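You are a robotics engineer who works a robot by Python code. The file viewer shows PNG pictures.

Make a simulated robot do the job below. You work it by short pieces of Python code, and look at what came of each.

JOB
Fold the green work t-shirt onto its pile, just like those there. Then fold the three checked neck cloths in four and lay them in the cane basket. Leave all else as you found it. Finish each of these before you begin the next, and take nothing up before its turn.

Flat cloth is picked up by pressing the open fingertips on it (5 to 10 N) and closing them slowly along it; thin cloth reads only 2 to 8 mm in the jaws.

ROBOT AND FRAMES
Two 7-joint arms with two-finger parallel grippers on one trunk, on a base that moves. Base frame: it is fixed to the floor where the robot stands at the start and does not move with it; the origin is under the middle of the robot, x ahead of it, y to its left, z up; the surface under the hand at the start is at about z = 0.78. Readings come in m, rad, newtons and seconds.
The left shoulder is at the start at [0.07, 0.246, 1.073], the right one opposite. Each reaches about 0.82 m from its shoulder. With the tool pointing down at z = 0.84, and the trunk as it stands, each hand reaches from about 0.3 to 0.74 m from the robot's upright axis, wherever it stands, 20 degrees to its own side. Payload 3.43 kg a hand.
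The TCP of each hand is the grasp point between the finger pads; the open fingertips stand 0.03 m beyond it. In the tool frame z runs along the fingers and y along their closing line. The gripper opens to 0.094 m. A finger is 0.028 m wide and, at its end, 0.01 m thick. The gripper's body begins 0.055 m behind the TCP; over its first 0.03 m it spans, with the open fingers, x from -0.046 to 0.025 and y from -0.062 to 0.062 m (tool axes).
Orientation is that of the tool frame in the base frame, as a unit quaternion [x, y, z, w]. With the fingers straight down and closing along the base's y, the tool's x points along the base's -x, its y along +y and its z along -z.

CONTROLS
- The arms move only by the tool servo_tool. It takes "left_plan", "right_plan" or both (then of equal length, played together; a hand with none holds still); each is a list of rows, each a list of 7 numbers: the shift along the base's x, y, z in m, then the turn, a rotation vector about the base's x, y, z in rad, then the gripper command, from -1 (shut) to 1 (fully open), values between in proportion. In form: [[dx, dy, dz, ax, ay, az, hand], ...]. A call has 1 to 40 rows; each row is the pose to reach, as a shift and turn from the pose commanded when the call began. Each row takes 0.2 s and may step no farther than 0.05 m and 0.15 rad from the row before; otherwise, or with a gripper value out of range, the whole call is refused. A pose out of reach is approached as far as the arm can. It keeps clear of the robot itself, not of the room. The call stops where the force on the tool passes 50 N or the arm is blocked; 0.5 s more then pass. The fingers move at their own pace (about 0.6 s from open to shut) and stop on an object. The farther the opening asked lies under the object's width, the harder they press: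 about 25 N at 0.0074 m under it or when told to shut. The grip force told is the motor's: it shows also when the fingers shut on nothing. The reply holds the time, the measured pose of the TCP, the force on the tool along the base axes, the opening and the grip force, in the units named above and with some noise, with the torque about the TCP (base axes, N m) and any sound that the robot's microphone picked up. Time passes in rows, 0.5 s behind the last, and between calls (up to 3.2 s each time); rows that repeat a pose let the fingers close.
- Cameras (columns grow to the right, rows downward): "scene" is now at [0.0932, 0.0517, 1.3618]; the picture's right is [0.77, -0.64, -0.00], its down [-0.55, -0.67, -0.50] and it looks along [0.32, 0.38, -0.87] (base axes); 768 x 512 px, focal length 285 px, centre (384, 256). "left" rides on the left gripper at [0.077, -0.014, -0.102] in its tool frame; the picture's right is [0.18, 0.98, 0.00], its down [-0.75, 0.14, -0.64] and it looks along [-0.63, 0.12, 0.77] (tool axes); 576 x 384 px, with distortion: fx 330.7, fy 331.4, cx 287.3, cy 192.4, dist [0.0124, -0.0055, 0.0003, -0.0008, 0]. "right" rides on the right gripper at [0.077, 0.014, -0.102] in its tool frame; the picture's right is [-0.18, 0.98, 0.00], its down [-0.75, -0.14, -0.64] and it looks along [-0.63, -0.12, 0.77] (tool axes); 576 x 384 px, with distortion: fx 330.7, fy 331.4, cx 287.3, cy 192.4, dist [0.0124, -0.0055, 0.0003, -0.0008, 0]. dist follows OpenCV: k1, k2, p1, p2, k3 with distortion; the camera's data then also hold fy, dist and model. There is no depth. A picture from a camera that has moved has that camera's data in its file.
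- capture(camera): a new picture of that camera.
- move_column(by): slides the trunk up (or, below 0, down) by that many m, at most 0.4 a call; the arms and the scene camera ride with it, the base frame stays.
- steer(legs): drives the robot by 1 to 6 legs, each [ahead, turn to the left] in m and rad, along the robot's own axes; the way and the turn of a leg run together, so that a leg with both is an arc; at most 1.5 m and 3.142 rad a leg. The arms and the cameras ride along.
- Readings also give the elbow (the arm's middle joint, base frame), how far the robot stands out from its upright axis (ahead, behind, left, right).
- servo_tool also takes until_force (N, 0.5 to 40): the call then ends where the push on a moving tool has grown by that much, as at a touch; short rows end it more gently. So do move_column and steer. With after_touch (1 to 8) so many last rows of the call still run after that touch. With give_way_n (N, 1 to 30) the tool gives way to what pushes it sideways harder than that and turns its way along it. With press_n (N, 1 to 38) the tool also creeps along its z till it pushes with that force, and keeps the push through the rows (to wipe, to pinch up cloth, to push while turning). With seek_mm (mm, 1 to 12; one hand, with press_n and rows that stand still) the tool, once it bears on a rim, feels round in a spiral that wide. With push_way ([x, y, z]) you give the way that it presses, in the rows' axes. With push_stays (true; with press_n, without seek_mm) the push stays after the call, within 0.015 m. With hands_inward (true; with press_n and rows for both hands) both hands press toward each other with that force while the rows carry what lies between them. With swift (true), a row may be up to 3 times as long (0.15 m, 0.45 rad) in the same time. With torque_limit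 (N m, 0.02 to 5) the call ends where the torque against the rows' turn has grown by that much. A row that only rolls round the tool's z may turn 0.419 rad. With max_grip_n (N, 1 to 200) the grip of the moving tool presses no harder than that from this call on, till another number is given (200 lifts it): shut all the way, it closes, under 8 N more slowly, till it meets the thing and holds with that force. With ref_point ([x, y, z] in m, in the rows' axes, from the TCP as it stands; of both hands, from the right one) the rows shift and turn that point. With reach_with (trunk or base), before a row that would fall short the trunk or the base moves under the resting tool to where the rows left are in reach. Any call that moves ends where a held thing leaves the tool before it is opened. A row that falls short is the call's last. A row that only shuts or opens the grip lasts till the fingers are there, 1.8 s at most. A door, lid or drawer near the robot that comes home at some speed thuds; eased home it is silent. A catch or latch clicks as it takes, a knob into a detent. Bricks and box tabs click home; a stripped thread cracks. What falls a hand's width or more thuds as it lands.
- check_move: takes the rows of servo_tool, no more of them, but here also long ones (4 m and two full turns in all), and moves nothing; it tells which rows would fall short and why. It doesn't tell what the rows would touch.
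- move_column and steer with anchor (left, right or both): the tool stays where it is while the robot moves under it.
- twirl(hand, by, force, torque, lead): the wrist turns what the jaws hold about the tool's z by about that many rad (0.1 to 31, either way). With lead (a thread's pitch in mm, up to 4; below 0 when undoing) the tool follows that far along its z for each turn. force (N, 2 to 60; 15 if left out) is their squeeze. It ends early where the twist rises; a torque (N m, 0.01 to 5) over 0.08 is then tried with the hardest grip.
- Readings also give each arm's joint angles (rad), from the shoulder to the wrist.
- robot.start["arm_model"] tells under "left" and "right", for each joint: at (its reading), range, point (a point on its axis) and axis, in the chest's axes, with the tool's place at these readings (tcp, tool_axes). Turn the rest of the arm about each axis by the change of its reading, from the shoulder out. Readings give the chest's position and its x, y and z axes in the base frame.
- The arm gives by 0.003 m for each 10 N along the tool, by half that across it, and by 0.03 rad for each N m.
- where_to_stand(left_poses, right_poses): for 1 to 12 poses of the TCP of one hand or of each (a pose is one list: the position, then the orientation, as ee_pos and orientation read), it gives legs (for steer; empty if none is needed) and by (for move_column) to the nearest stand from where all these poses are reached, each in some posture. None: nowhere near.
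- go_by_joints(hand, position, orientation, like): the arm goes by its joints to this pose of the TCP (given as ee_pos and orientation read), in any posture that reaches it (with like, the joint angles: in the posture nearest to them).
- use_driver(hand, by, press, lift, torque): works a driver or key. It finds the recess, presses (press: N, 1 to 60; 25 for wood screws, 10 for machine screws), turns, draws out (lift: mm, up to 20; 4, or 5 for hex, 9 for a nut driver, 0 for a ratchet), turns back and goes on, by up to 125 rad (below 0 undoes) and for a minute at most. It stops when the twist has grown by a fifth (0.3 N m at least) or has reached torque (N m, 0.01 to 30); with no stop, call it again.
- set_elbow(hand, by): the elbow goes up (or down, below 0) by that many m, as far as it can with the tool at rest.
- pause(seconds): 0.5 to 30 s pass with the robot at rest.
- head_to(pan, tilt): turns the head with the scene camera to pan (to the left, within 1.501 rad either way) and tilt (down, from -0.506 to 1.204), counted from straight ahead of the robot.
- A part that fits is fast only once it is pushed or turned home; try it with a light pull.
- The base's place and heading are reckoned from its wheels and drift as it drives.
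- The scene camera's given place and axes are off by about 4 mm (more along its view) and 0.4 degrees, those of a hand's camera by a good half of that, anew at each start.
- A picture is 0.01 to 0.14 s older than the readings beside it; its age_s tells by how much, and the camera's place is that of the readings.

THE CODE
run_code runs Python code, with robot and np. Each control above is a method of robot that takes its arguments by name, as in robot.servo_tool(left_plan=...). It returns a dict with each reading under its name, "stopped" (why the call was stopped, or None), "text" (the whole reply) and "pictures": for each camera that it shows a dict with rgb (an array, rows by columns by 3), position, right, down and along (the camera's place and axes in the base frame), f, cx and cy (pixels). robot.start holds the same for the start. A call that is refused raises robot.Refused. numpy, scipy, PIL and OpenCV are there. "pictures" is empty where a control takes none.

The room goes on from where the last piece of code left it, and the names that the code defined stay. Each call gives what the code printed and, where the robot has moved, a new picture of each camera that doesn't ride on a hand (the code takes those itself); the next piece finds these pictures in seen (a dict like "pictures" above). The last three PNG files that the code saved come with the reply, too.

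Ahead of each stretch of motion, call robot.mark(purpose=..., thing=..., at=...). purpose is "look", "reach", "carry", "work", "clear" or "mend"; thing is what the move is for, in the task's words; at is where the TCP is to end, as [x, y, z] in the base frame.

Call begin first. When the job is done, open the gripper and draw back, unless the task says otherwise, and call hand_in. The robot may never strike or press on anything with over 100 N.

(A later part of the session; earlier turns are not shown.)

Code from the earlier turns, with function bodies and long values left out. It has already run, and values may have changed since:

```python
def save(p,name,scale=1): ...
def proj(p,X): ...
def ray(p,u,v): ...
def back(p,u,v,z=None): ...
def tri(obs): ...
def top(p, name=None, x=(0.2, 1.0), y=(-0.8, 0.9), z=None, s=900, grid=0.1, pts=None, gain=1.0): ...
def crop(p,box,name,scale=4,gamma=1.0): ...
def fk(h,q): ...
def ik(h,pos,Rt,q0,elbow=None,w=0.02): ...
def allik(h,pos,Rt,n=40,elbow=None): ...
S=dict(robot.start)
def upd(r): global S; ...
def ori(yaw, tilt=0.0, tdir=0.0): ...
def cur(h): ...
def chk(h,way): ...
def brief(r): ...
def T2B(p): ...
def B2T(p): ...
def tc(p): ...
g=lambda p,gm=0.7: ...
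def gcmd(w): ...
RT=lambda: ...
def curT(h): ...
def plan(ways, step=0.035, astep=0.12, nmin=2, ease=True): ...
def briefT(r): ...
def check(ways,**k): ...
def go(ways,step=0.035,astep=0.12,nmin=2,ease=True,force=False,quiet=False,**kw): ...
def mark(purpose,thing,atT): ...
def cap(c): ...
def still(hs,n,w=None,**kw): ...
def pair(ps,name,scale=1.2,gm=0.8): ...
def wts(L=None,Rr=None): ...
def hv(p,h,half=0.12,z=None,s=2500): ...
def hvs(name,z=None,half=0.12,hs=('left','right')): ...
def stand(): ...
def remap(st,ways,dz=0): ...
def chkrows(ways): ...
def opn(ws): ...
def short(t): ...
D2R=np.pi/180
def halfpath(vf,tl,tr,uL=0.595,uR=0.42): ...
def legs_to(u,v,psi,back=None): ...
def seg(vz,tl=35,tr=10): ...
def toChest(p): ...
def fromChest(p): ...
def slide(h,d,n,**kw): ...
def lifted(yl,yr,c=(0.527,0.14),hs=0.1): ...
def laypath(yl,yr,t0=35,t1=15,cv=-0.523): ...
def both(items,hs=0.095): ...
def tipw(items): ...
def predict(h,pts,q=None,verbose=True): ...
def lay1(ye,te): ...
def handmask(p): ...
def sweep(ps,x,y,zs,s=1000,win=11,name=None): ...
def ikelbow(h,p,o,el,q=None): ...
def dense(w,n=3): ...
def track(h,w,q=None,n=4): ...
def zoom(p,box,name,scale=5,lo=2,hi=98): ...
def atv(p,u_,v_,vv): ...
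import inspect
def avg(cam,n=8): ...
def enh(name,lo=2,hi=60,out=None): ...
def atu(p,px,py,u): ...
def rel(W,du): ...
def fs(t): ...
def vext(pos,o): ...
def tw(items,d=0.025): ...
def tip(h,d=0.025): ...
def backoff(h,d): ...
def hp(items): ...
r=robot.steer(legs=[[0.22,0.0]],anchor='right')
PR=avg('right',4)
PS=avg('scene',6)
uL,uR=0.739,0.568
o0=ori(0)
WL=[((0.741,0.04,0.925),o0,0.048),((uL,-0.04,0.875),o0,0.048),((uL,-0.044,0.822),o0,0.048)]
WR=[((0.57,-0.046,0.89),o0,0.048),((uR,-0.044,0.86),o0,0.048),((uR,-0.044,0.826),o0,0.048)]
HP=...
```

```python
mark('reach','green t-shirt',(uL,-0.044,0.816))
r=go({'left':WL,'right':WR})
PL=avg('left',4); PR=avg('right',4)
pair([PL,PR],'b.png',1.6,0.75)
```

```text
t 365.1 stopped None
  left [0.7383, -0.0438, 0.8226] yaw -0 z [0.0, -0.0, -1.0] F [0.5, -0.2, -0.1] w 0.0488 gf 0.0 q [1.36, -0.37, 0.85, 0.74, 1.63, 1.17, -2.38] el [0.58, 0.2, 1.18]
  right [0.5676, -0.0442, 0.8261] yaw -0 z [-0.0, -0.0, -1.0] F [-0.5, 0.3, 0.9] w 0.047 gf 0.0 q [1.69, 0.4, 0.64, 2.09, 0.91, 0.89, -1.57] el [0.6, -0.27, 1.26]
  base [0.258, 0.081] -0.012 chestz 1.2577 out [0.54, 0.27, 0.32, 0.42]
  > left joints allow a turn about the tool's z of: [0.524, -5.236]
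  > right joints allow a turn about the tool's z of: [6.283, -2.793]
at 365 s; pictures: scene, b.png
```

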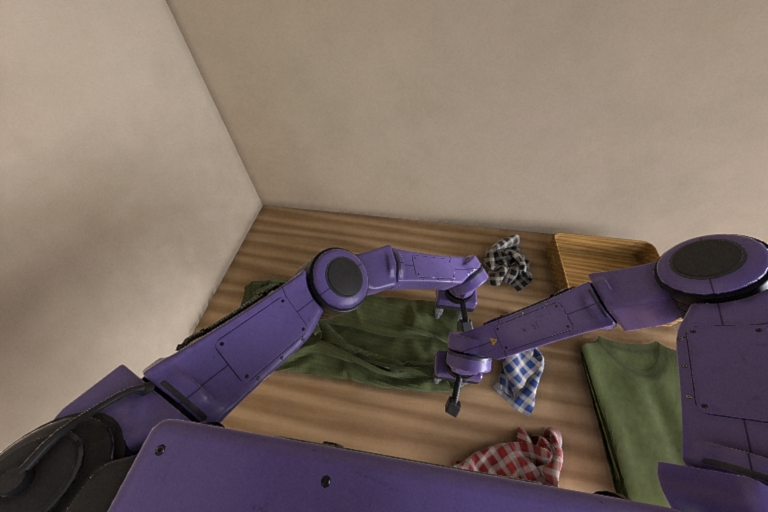

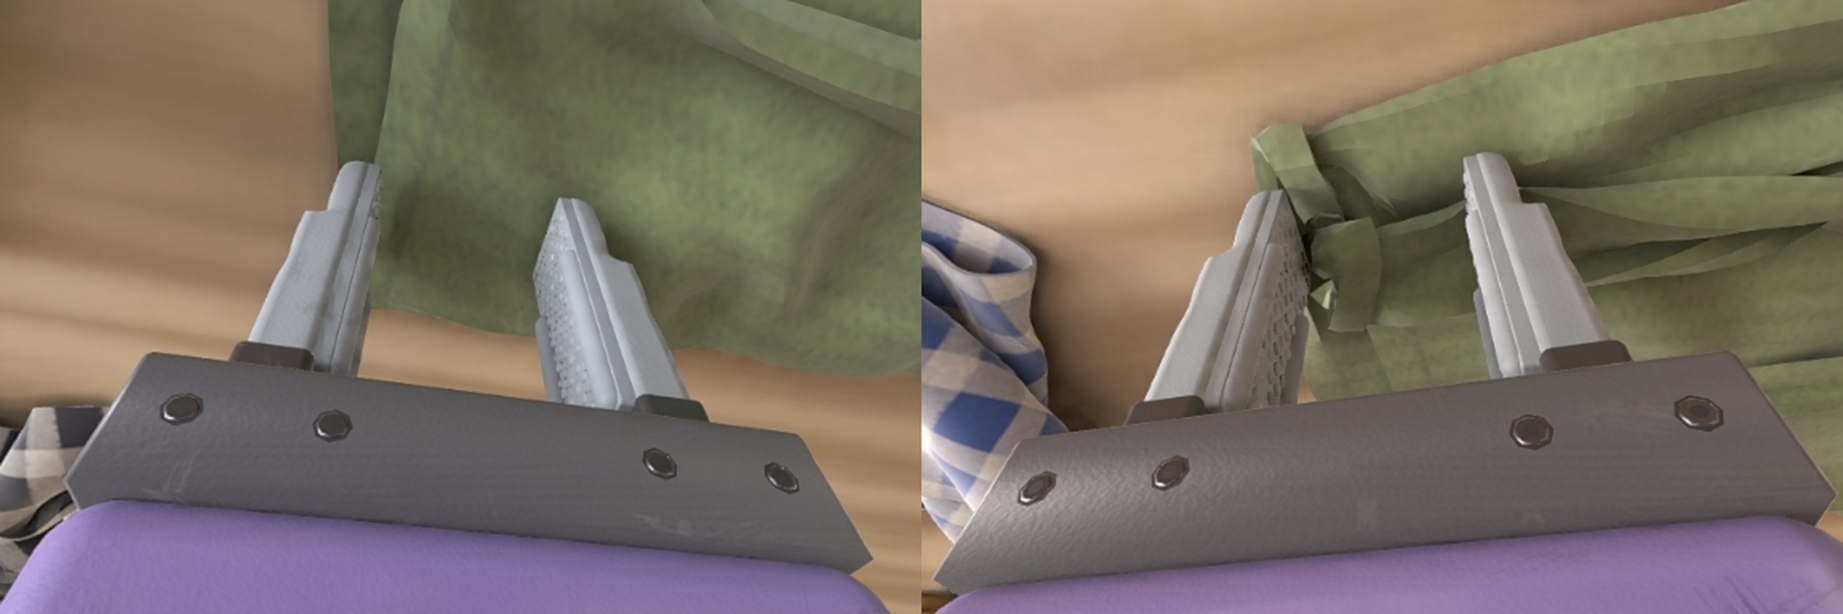

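```python
r=still(['left','right'],5,press_n=7)
r=still(['left','right'],5,w=0.0,press_n=7,max_grip_n=12)
print(S['left_grip_width'],S['right_grip_width'])
PL=avg('left',4); PR=avg('right',4)
pair([PL,PR],'b.png',1.6,0.75)
if min(S['left_grip_width'],S['right_grip_width'])>0.005:
    mark('work','green t-shirt',(uL,-0.12,1.11))
    HP=hp([(-0.075,0.90,20,0),(-0.135,1.08,40,5)])
    r=go(HP,step=0.03)
    PS=avg('scene',6); PL=avg('left',4); PR=avg('right',4)
    top(PS,'a.png',x=(0.4,0.95),y=(-0.2,0.7),z=0.783,s=1300,grid=0.1)
    pair([PL,PR],'c.png',1.6,0.75)
```

```text
t 366.9 stopped None
  left [0.738, -0.0443, 0.8134] yaw -0 z [0.0, 0.0, -1.0] F [1.5, -0.9, 8.1] w 0.0485 gf 0.0 q [1.33, -0.39, 0.84, 0.69, 1.62, 1.17, -2.4] el [0.57, 0.19, 1.17]
  right [0.5673, -0.0446, 0.8208] yaw -0 z [-0.0, -0.0, -1.0] F [-0.3, 0.4, 1.3] w 0.047 gf 0.0 q [1.67, 0.39, 0.64, 2.08, 0.9, 0.88, -1.56] el [0.6, -0.26, 1.26]
  base [0.258, 0.081] -0.014 chestz 1.2577 out [0.54, 0.27, 0.32, 0.41]
  > left joints allow a turn about the tool's z of: [0.524, -2.967]
  > right joints allow a turn about the tool's z of: [6.283, -2.793]
t 370.6 stopped None
  left [0.7382, -0.0438, 0.8136] yaw 0 z [0.0, -0.0, -1.0] F [2.0, -0.4, 7.6] w 0.0052 gf 12.9 q [1.32, -0.39, 0.84, 0.68, 1.62, 1.17, -2.4] el [0.57, 0.19, 1.17]
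  right [0.5671, -0.0435, 0.8162] yaw 0 z [0.01, -0.0, -1.0] F [0.6, 1.0, 7.3] w 0.0107 gf 10.2 q [1.66, 0.39, 0.63, 2.07, 0.87, 0.88, -1.54] el [0.6, -0.26, 1.25]
  base [0.258, 0.081] -0.012 chestz 1.2577 out [0.54, 0.27, 0.32, 0.41]
  > left joints allow a turn about the tool's z of: [0.524, -3.316]
  > right joints allow a turn about the tool's z of: [6.109, -2.967]
0.0052 0.0107
t 373.6 stopped None
  left [0.7395, -0.1164, 1.0993] yaw 0 z [-0.0, -0.64, -0.76] F [-1.0, -1.0, -0.1] w 0.0048 gf 12.1 q [1.7, 0.08, 1.37, 1.37, 1.78, 0.88, -2.22] el [0.62, 0.32, 1.29]
  right [0.5683, -0.1331, 1.1077] yaw -0 z [-0.0, -0.08, -1.0] F [-0.5, 0.2, -0.6] w 0.0067 gf 15.7 q [2.72, 0.94, 0.59, 2.51, 1.53, 1.48, -2.4] el [0.42, -0.39, 1.41]
  base [0.258, 0.081] -0.012 chestz 1.258 out [0.55, 0.27, 0.31, 0.55]
  > left joints allow a turn about the tool's z of: [0.698, -5.585]
  > right joints allow a turn about the tool's z of: [5.411, -0.524]
at 374 s; pictures: scene, b.png, a.png, c.png
```

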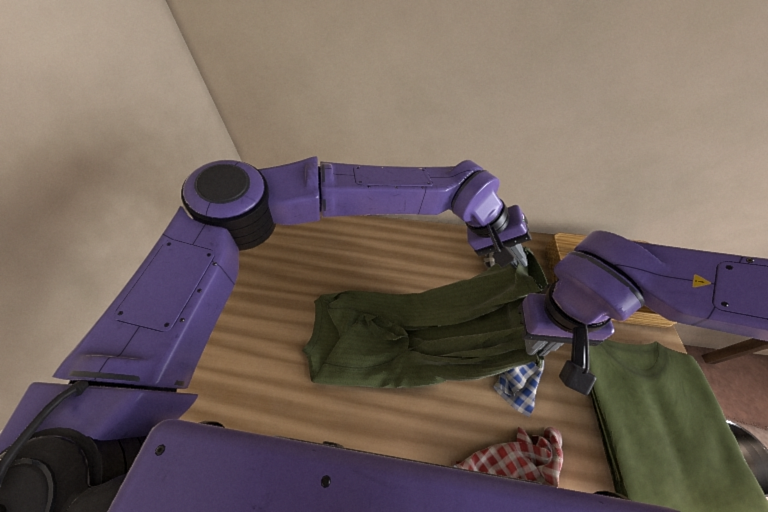

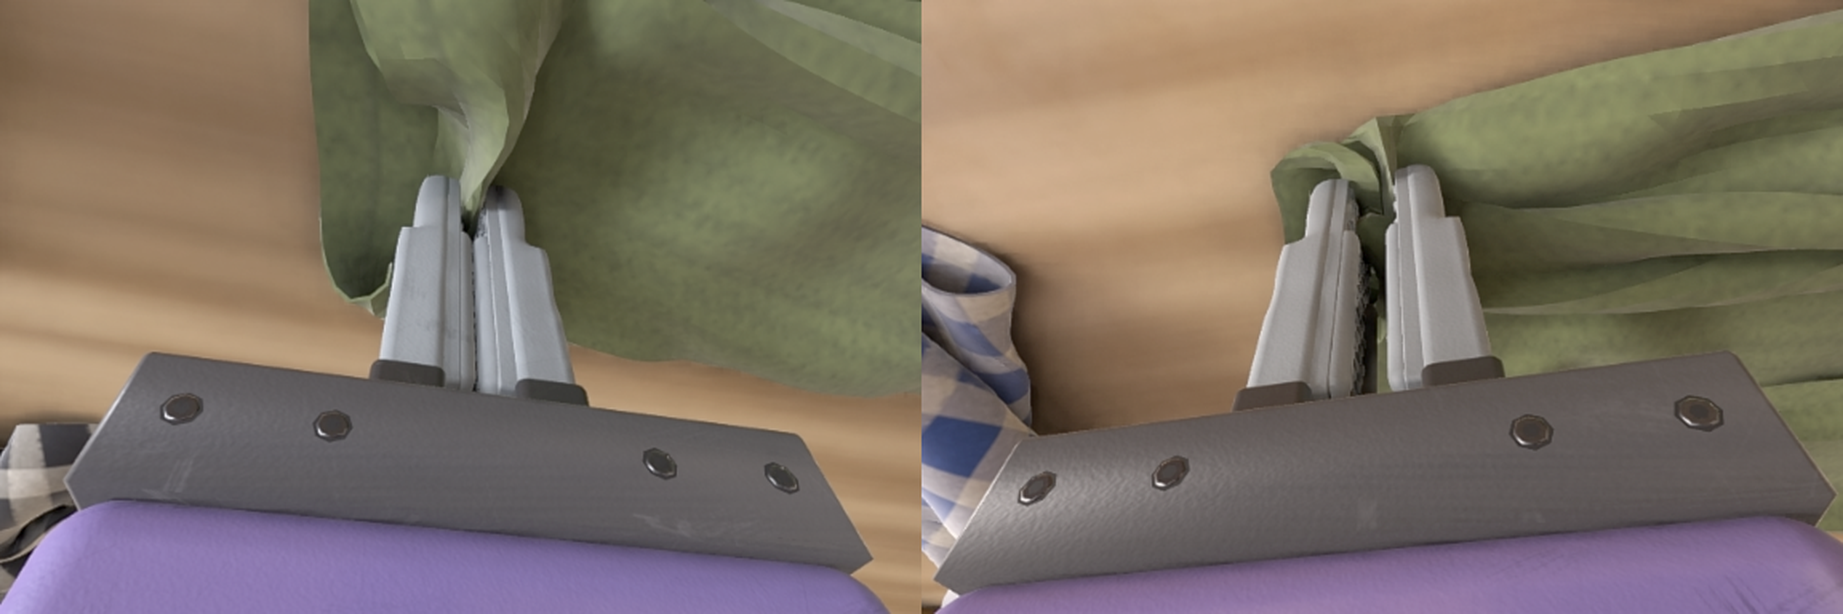

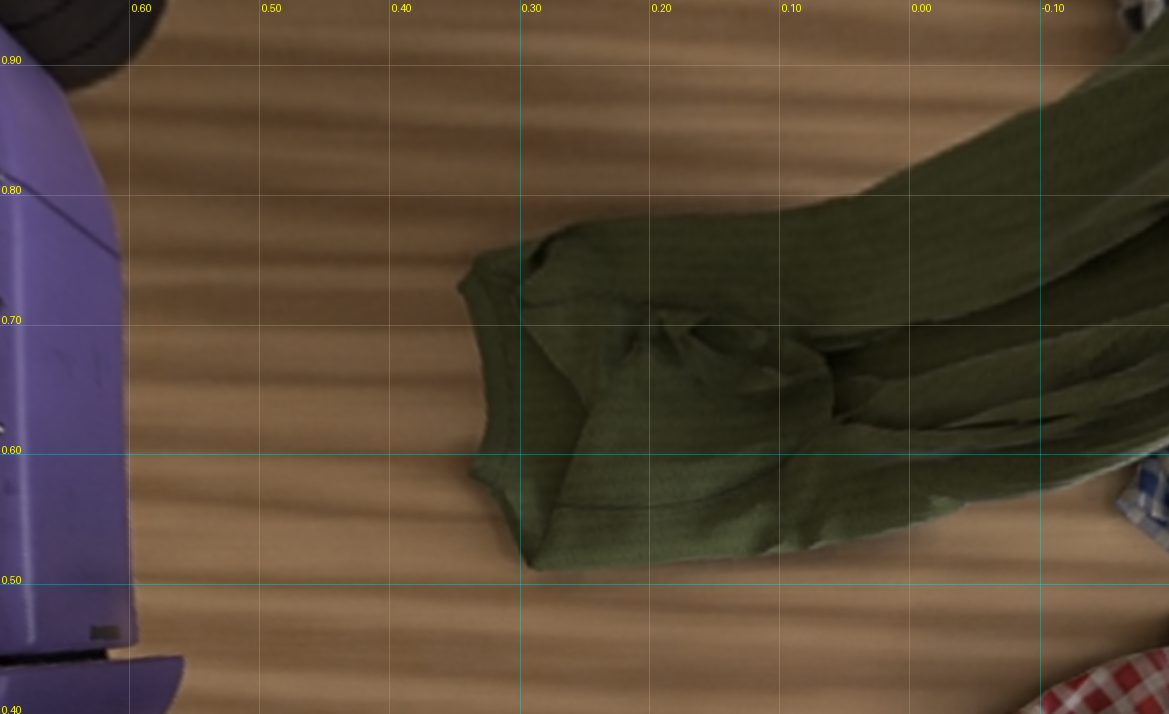

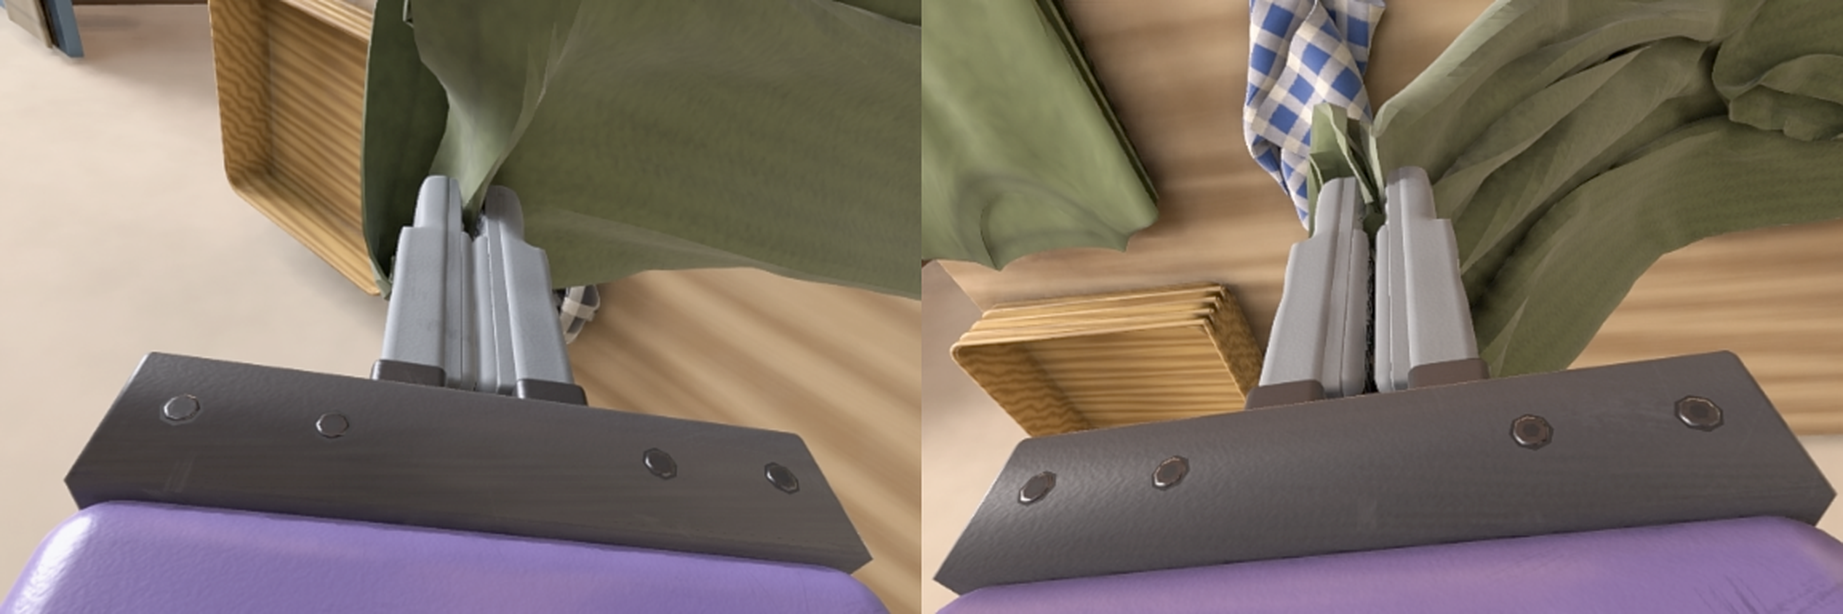

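```python
uL,uR=0.735,0.562
for tr in (25,18,10,5):
    HP=hp([(-0.055,1.04,35,10),(0.02,1.025,33,12),(0.105,0.99,30,min(tr,15)),(0.185,0.91,28,tr),(0.228,0.818,28,tr)])
    t=fs(check(HP)); print(tr,t)
    if t=='OK': break
track('left',[curT('left')]+[(np.array(a),b) for a,b,c in HP['left']])
```

```text
25 right from 13/16: the arm would meet the robot's body
18 right from 15/16: the arm would meet the robot's body
10 OK
[ 0.74 -0.04  1.06] [ 1.74  0.28  1.29  1.59  1.74  0.88 -2.21] 0.0 el [0.61 0.38 1.3 ]
[0.74 0.04 1.05] [ 1.76  0.49  1.23  1.75  1.73  0.89 -2.29] 0.0 el [0.6  0.43 1.3 ]
[0.74 0.12 1.02] [ 1.75  0.69  1.15  1.84  1.7   0.91 -2.43] 0.0 el [0.57 0.49 1.29]
[0.74 0.2  0.94] [ 1.64  0.84  1.05  1.81  1.68  0.85 -2.62] 0.0 el [0.55 0.52 1.26]
[0.74 0.24 0.84] [ 1.42  0.84  1.05  1.63  1.75  0.73 -2.83] 0.0 el [0.54 0.52 1.21]
at 374 s; pictures: scene
```

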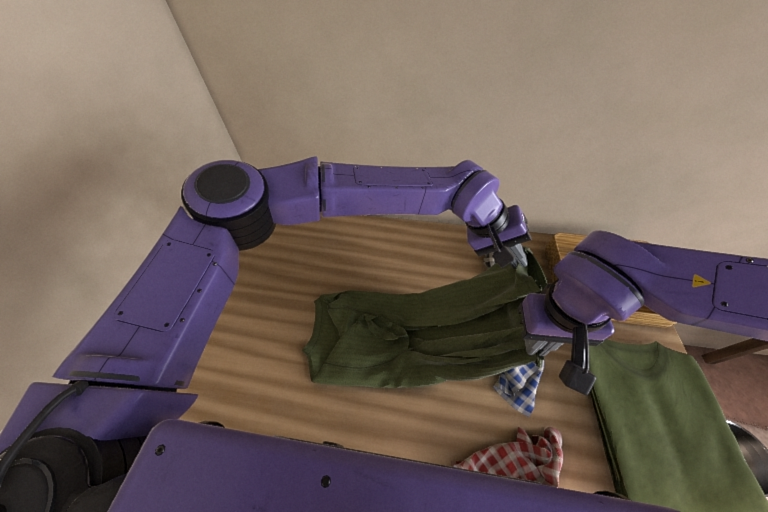

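```python
uL,uR=0.729,0.558
HP=hp([(-0.055,1.04,35,10),(0.02,1.025,32,10),(0.105,0.99,28,10),(0.185,0.91,24,9),(0.228,0.818,22,8)])
mark('work','green t-shirt',HP['left'][-1][0])
r=go(HP,step=0.03)
PS=avg('scene',6); PL=avg('left',4); PR=avg('right',4)
top(PS,'a.png',x=(0.4,0.95),y=(-0.2,0.5),z=0.787,s=1600,grid=0.1)
pair([PL,PR],'c.png',1.6,0.75)
```

```text
t 378.7 stopped None
  left [0.7289, 0.2396, 0.8462] yaw -0 z [-0.0, -0.37, -0.93] F [0.1, -0.1, 0.8] w 0.0048 gf 11.8 q [1.52, 0.78, 0.95, 1.67, 1.62, 0.75, -2.65] el [0.55, 0.51, 1.22]
  right [0.5587, 0.2324, 0.8475] yaw 0 z [-0.0, -0.15, -0.99] F [0.2, -0.2, 0.6] w 0.0067 gf 16.1 q [1.38, -0.39, 1.04, 1.29, 1.13, 1.46, -1.85] el [0.58, -0.04, 1.19]
  base [0.258, 0.081] -0.012 chestz 1.2564 out [0.53, 0.27, 0.51, 0.32]
  > left joints allow a turn about the tool's z of: [0.349, -6.283]
  > right joints allow a turn about the tool's z of: [5.411, -0.349]
at 379 s; pictures: scene, a.png, c.png
```

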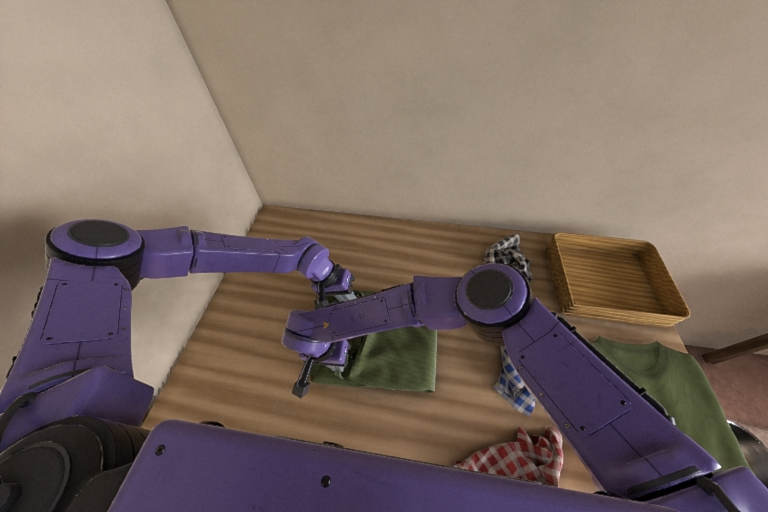

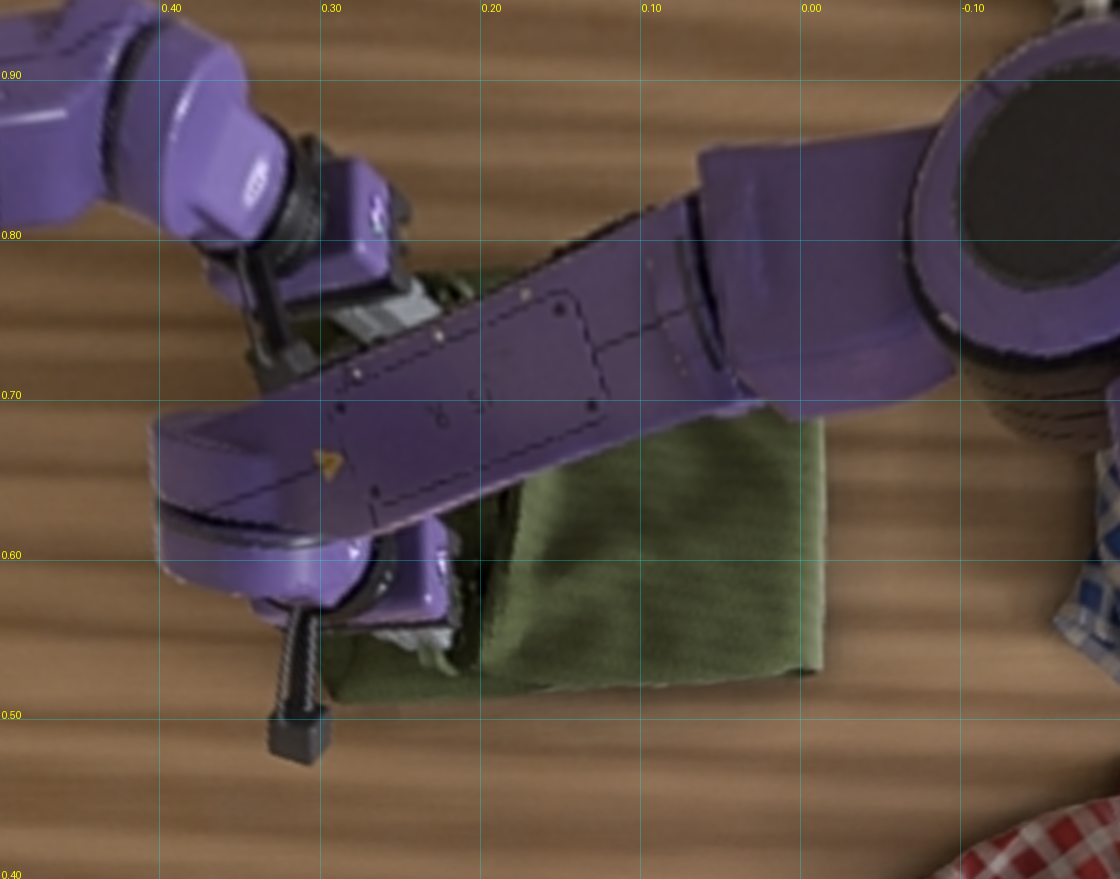

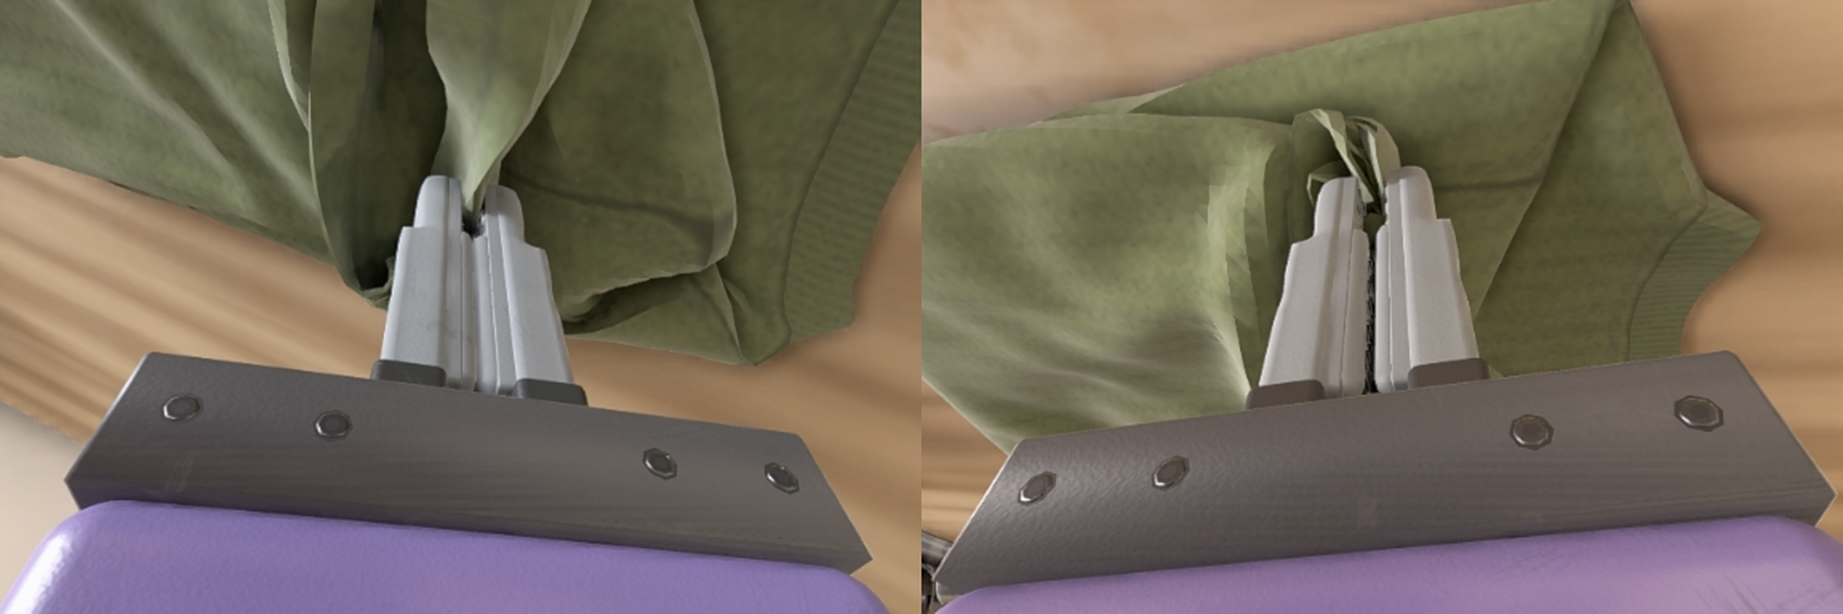

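```python
HP=hp([(0.252,0.82,10,-4)])
r=go(HP,step=0.015,quiet=True)
PLa=avg('left',3); PRa=avg('right',3)
mark('clear','green t-shirt',(uL,0.26,0.91))
r=opn({'left':0.022,'right':0.024})
HP=hp([(0.262,0.83,5,-8),(0.262,0.865,3,-8)])
HP['left']+=[((0.70,0.22,0.925),ori(-20*D2R),0.03)]
HP['right']+=[((0.59,0.14,0.925),ori(-20*D2R),0.03)]
print(fs(check(HP)))
```

```text
OK
at 384 s; pictures: scene
```

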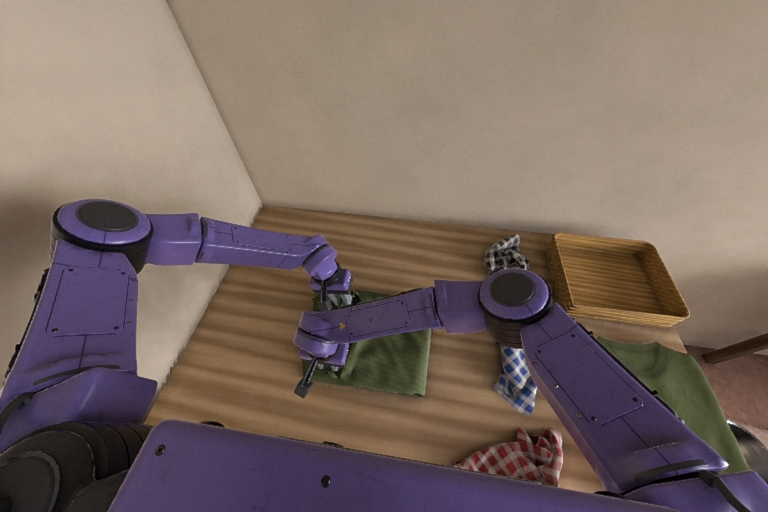

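```python
HP=hp([(0.262,0.83,5,-8),(0.262,0.865,3,-8)])
HP['left']+=[((0.72,0.27,0.93),ori(-30*D2R),0.05),((0.66,0.25,0.93),ori(-90*D2R),0.08)]
HP['right']+=[((0.58,0.14,0.925),ori(-30*D2R,12*D2R,90*D2R),0.05),((0.65,0.02,0.90),ori(-90*D2R,25*D2R,90*D2R),0.09)]
track('left',[curT('left')]+[(np.array(a),b) for a,b,c in HP['left']])
r=go(HP)
PS=avg('scene',8); PL=avg('left',4); PR=avg('right',4)
top(PS,'a.png',x=(0.4,0.95),y=(-0.2,0.5),z=0.787,s=1600,grid=0.1)
pair([PL,PR],'c.png',1.6,0.75)
```

```text
[0.73 0.26 0.86] [ 1.7   0.67  0.8   1.73  1.38  0.92 -2.39] 0.0 el [0.57 0.49 1.27]
[0.73 0.26 0.89] [ 1.79  0.67  0.79  1.79  1.38  1.01 -2.39] 0.0 el [0.57 0.49 1.29]
[0.72 0.27 0.93] [ 1.93  0.68  0.74  1.88  1.39  1.08 -2.9 ] 0.0 el [0.56 0.49 1.32]
[0.66 0.25 0.93] [ 2.35 -0.09  0.18  2.21  1.57  0.08 -2.98] 0.012 el [0.56 0.29 1.44]
Traceback (most recent call last):
  File "code132", line 5, in <module>
    r=go(HP)
  File "code11", line 65, in go
    if 'every row is in reach' not in t: raise RuntimeError(t)
                                         ^^^^^^^^^^^^^^^^^^^^^
RuntimeError: 18 rows: left hand would fall short: row 10, 11, 12, 13, 14, 15, 16, 17, 18 (row 10: joint 7 at its end (1 is at the shoulder); short by 0.004 m and 0.122 rad; another posture of the arm reaches the last pose; with reach_with the robot looks for a place from which the rows are in reach)
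at 385 s; pictures: scene
```

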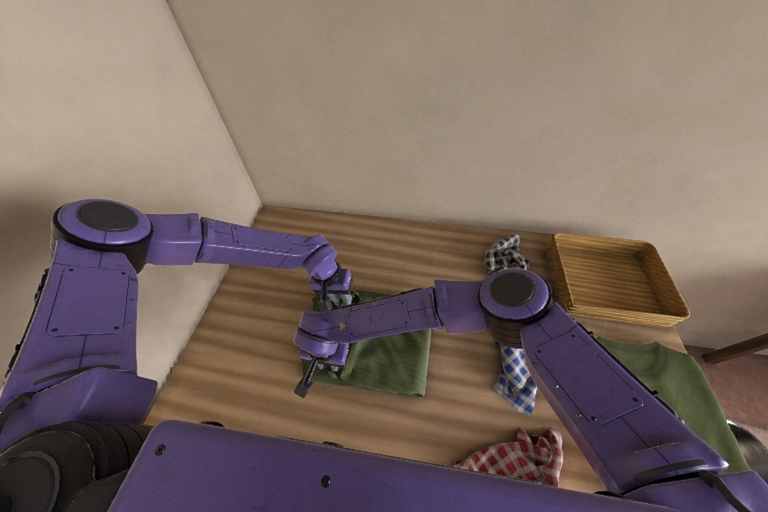

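```python
HP=hp([(0.262,0.83,5,-8),(0.262,0.865,3,-8)])
HP['left']+=[((0.72,0.27,0.93),ori(25*D2R),0.05),((0.66,0.27,0.935),ori(90*D2R),0.08)]
HP['right']+=[((0.58,0.12,0.925),ori(-30*D2R,12*D2R,90*D2R),0.05),((0.65,0.0,0.90),ori(-90*D2R,25*D2R,90*D2R),0.09)]
track('left',[curT('left')]+[(np.array(a),b) for a,b,c in HP['left']])
r=go(HP)
PS=avg('scene',8); PL=avg('left',4); PR=avg('right',4)
top(PS,'a.png',x=(0.4,0.95),y=(-0.2,0.5),z=0.787,s=1600,grid=0.1)
pair([PL,PR],'c.png',1.6,0.75)
```

```text
[0.73 0.26 0.86] [ 1.7   0.67  0.8   1.73  1.38  0.92 -2.39] 0.0 el [0.57 0.49 1.27]
[0.73 0.26 0.89] [ 1.79  0.67  0.79  1.79  1.38  1.01 -2.39] 0.0 el [0.57 0.49 1.29]
[0.72 0.27 0.93] [ 1.89  0.71  0.79  1.88  1.34  1.13 -1.95] 0.0 el [0.56 0.5  1.31]
[0.66 0.27 0.94] [ 1.87  0.86  0.83  2.12  1.14  1.22 -0.68] 0.0 el [0.53 0.53 1.3 ]
t 389.0 stopped None
  left [0.6607, 0.2696, 0.9355] yaw 90 z [0.0, 0.0, -1.0] F [0.6, -0.1, -0.2] w 0.0795 gf 0.1 q [1.89, 0.84, 0.8, 2.11, 1.16, 1.19, -0.67] el [0.54, 0.53, 1.3]
  right [0.6494, 0.0002, 0.8995] yaw -90 z [-0.0, 0.42, -0.91] F [-1.7, 0.9, 0.4] w 0.0884 gf 0.0 q [1.16, 0.86, 1.45, 2.01, 1.04, 1.06, -0.73] el [0.51, -0.37, 1.17]
  base [0.258, 0.081] -0.012 chestz 1.2584 out [0.46, 0.27, 0.52, 0.51]
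  > left joints allow a turn about the tool's z of: [2.269, -3.84]
  > right joints allow a turn about the tool's z of: [4.363, -2.443]
at 389 s; pictures: scene, a.png, c.png
```

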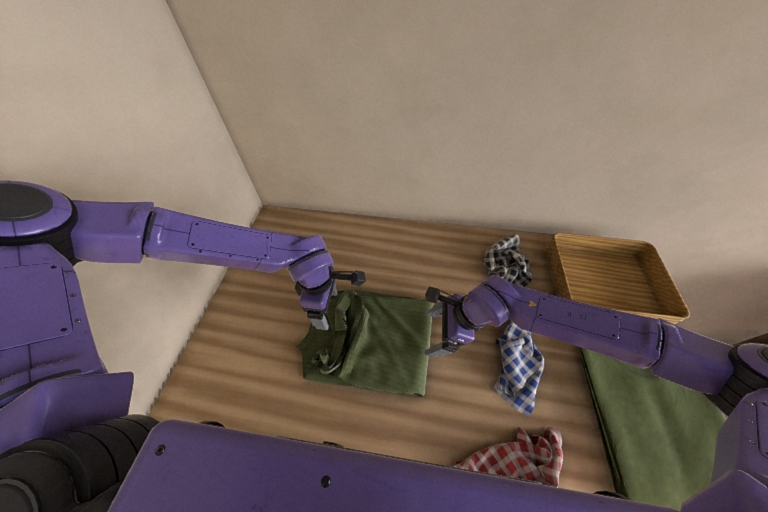

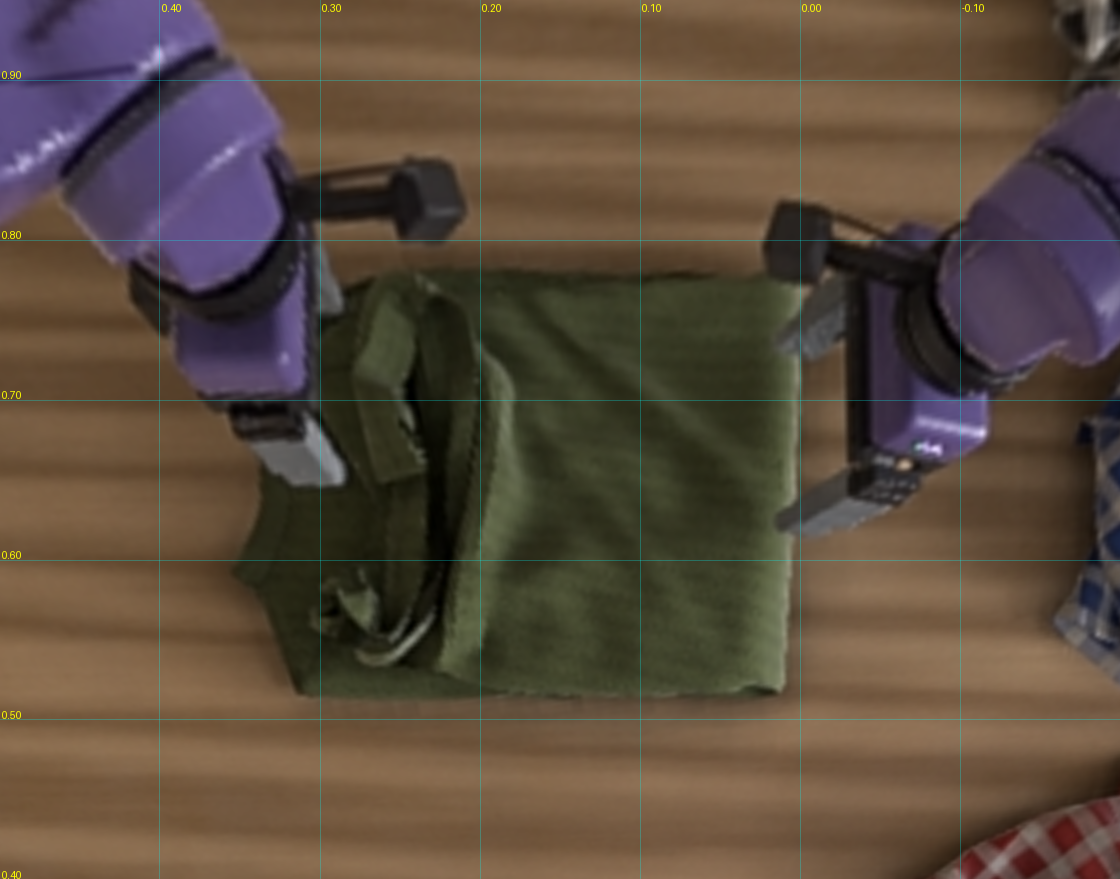

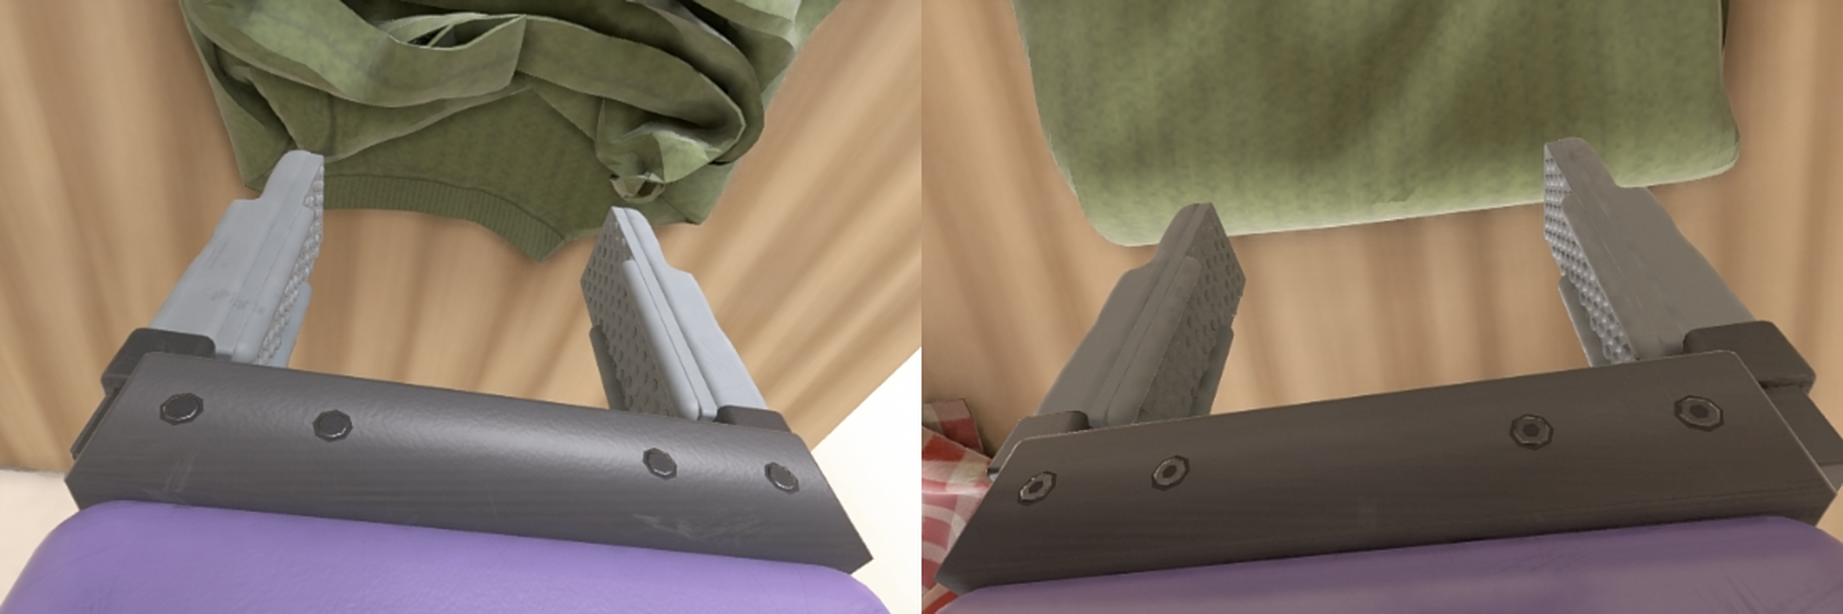

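```python
oPin=ori(-90*D2R,30*D2R,90*D2R); oI=ori(90*D2R,12*D2R,-90*D2R)
WR=tw([((0.645,0.04,0.803),oPin,0.09)],0.03)
WL=tw([((0.625,0.20,0.885),oI,0.09),((0.60,0.155,0.86),oI,0.09),((0.60,0.15,0.805),oI,0.09)],0.03)
ST=tw([((0.60,0.305,0.80),oI,None),((0.60,0.31,0.86),oI,None),((0.705,0.15,0.86),oI,None),((0.705,0.15,0.80),oI,None),((0.705,0.30,0.80),oI,None)],0.03)
print(chkrows({'left':WL+ST,'right':WR*(len(WL+ST))}))
track('left',[curT('left')]+[(np.array(a),b) for a,b,c in WL+ST])
```

```text
every row is in reach
[0.62 0.21 0.91] [ 1.73  0.83  0.89  2.18  1.11  0.99 -0.47] 0.0 el [0.54 0.52 1.27]
[0.6  0.16 0.89] [ 1.62  0.67  0.92  2.16  0.97  0.97 -0.25] 0.0 el [0.57 0.49 1.25]
[0.6  0.16 0.83] [ 1.49  0.6   0.9   2.03  0.89  0.9  -0.2 ] 0.0 el [0.58 0.47 1.22]
[0.6  0.31 0.83] [ 1.65  1.06  0.66  2.1   1.02  0.76 -0.64] 0.0 el [0.49 0.57 1.25]
[0.6  0.32 0.89] [ 1.86  1.21  0.62  2.24  1.07  0.94 -0.79] 0.0 el [0.45 0.59 1.27]
[0.7  0.16 0.89] [ 1.63  0.56  0.98  1.8   1.32  0.95 -0.61] 0.0 el [0.59 0.46 1.25]
[0.7  0.16 0.83] [ 1.49  0.5   0.95  1.67  1.28  0.85 -0.6 ] 0.0 el [0.6  0.44 1.22]
[0.7  0.31 0.83] [ 1.56  0.88  0.86  1.75  1.38  0.82 -0.97] 0.0 el [0.53 0.53 1.24]
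at 389 s; pictures: scene
```

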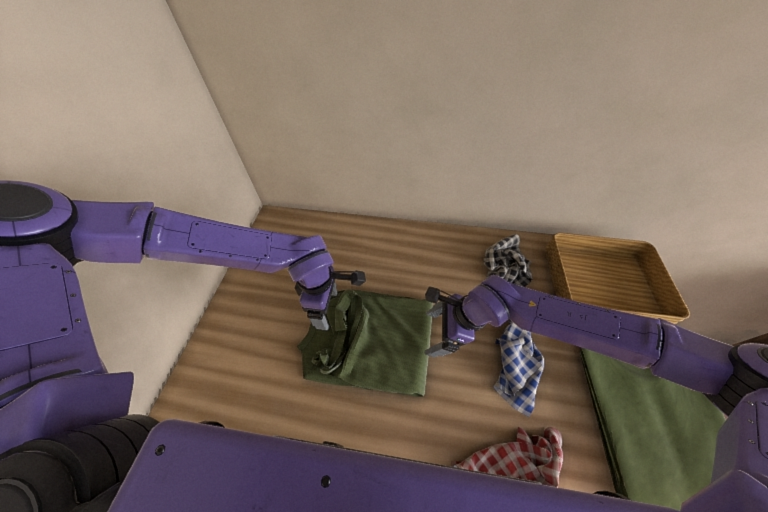

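```python
mark('reach','green t-shirt',WL[-1][0])
r=robot.set_elbow(hand='left',by=0.10); upd(r); briefT(r)
track('left',[curT('left')]+[(np.array(a),b) for a,b,c in WL+ST])
print(chkrows({'left':WL+ST,'right':WR*(len(WL+ST))}))
```

```text
t 390.5 stopped None
  left [0.6603, 0.2697, 0.9348] yaw 90 z [0.0, 0.0, -1.0] F [0.8, 0.2, 0.0] w 0.0795 gf 0.0 q [2.24, 0.4, 0.36, 2.11, 1.7, 0.65, -0.58] el [0.56, 0.43, 1.4]
  right [0.6497, -0.0, 0.8996] yaw -90 z [-0.0, 0.42, -0.91] F [-1.5, 0.9, 0.5] w 0.0884 gf 0.0 q [1.17, 0.86, 1.45, 2.01, 1.04, 1.06, -0.73] el [0.51, -0.37, 1.16]
  base [0.258, 0.081] -0.012 chestz 1.2567 out [0.46, 0.27, 0.42, 0.51]
[0.62 0.21 0.91] [ 2.15  0.38  0.42  2.18  1.59  0.41 -0.28] 0.0 el [0.57 0.42 1.38]
[0.6  0.16 0.89] [2.04 0.24 0.51 2.16 1.29 0.41 0.13] 0.0 el [0.6  0.38 1.36]
[0.6  0.16 0.83] [1.84 0.22 0.51 2.03 1.08 0.42 0.26] 0.0 el [0.61 0.37 1.31]
[0.6  0.31 0.83] [1.99 0.48 0.13 2.11 0.99 0.15 0.14] 0.0 el [0.58 0.45 1.33]
[0.6  0.32 0.89] [ 2.24  0.55  0.08  2.25  1.56  0.23 -0.47] 0.0 el [0.55 0.47 1.39]
[0.7  0.16 0.89] [ 1.93  0.28  0.59  1.8   1.86  0.55 -0.63] 0.0 el [0.6  0.39 1.33]
[0.7  0.16 0.83] [ 1.77  0.22  0.55  1.67  1.83  0.47 -0.59] 0.0 el [0.62 0.37 1.29]
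[0.7  0.31 0.83] [ 1.83  0.62  0.44  1.76  1.84  0.5  -0.99] 0.0 el [0.57 0.48 1.29]
every row is in reach
at 391 s; pictures: scene
```

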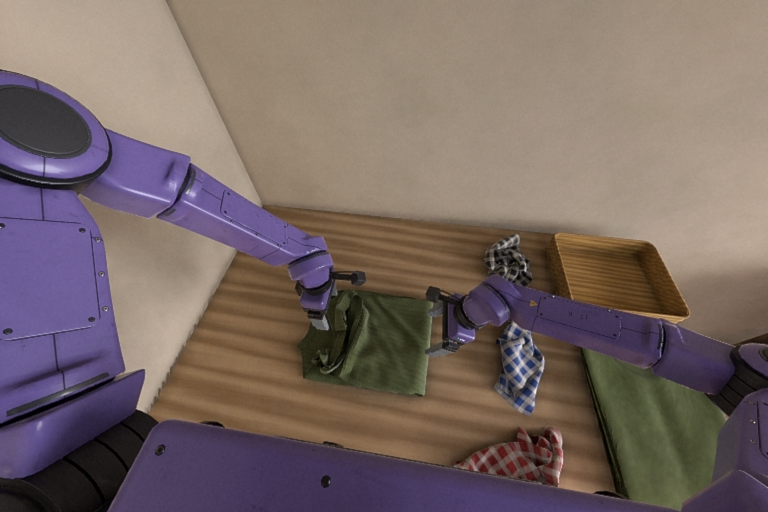

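```python
WRp=tw([((0.648,0.025,0.85),ori(-90*D2R,27*D2R,90*D2R),0.09),((0.645,0.04,0.82),oPin,0.09),((0.645,0.04,0.80),oPin,0.09)],0.03)
WL=tw([((0.625,0.20,0.885),oI,0.09),((0.60,0.155,0.86),oI,0.09),((0.60,0.15,0.80),oI,0.09)],0.03)
r=go({'left':WL,'right':WRp},quiet=True)
mark('work','green t-shirt',WRp[-1][0])
r=still(['right'],6,press_n=8,push_way=[0,0,-1],push_stays=True)
print(tip('right',0.03),tip('left',0.03))
PL=avg('left',4); PS=avg('scene',4)
pair([PL],'c.png',1.6,0.75)
```

```text
t 394.1 stopped None
  left [0.6, 0.1561, 0.8297] yaw 90 z [-0.0, -0.21, -0.98] F [0.3, -0.7, 0.8] w 0.0888 gf 0.2 q [1.85, 0.16, 0.47, 2.01, 1.08, 0.36, 0.33] el [0.61, 0.35, 1.3]
  right [0.6445, 0.0248, 0.8223] yaw -90 z [0.0, 0.5, -0.87] F [-1.1, 0.5, 3.8] w 0.0884 gf 0.0 q [1.0, 0.75, 1.42, 1.82, 1.04, 0.83, -0.74] el [0.51, -0.34, 1.12]
  base [0.258, 0.081] -0.012 chestz 1.2573 out [0.45, 0.27, 0.34, 0.49]
  > right joints allow a turn about the tool's z of: [4.363, -2.443]
[0.645 0.04  0.796] [0.6  0.15 0.8 ]
at 394 s; pictures: scene, c.png
```

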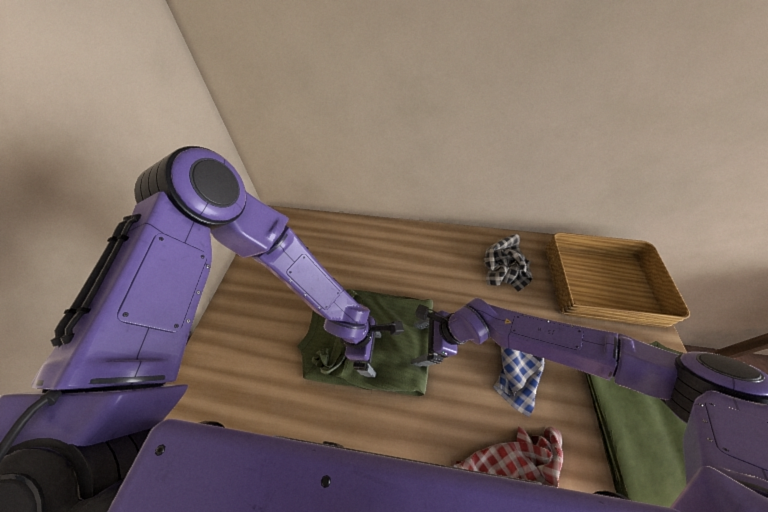

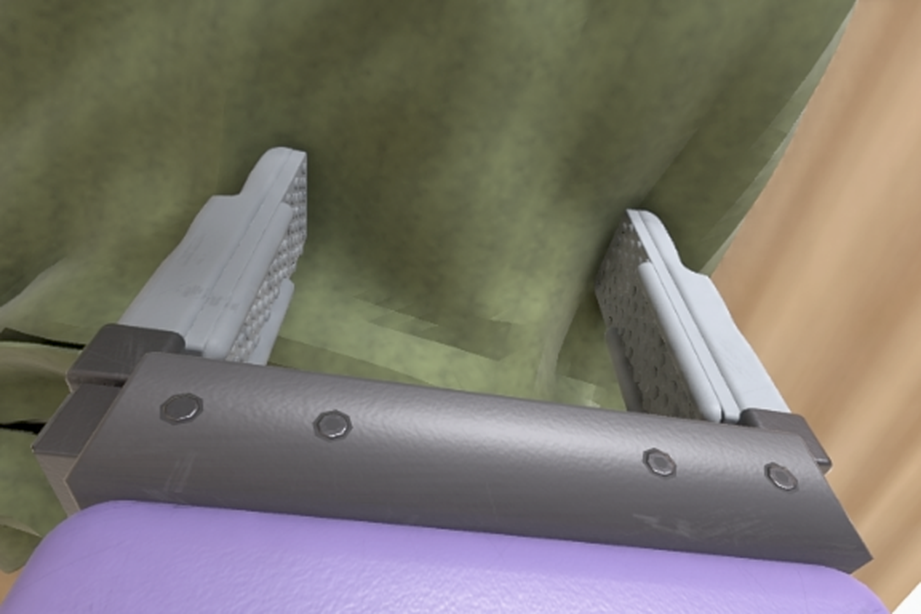

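```python
mark('work','green t-shirt',(0.60,0.31,0.827))
W=tw([((0.60,0.17,0.7975),oI,None),((0.598,0.305,0.7965),oI,None)],0.03)
r=go({'left':W},step=0.018)
PLa=avg('left',3)
W=tw([((0.60,0.315,0.845),oI,None),((0.66,0.25,0.88),oI,None)],0.03)
r=go({'left':W},quiet=True)
PL=avg('left',4); PS=avg('scene',6)
pair([PLa,PL],'c.png',1.6,0.75)
top(PS,'a.png',x=(0.4,0.95),y=(-0.2,0.5),z=0.787,s=1600,grid=0.1)
```

```text
t 397.1 stopped None
  left [0.5976, 0.3112, 0.8265] yaw 90 z [-0.0, -0.21, -0.98] F [-0.2, -0.4, 0.5] w 0.0888 gf 0.1 q [1.98, 0.47, 0.13, 2.09, 0.93, 0.14, 0.22] el [0.58, 0.45, 1.33]
  right [0.6444, 0.0252, 0.8198] yaw -90 z [0.01, 0.5, -0.87] F [-2.1, -0.6, 7.3] w 0.0884 gf 0.1 q [0.99, 0.75, 1.42, 1.82, 1.04, 0.81, -0.74] el [0.51, -0.34, 1.12]
  base [0.258, 0.081] -0.012 chestz 1.2573 out [0.45, 0.27, 0.44, 0.49]
  > left joints allow a turn about the tool's z of: [5.76, -3.84]
at 399 s; pictures: scene, c.png, a.png
```

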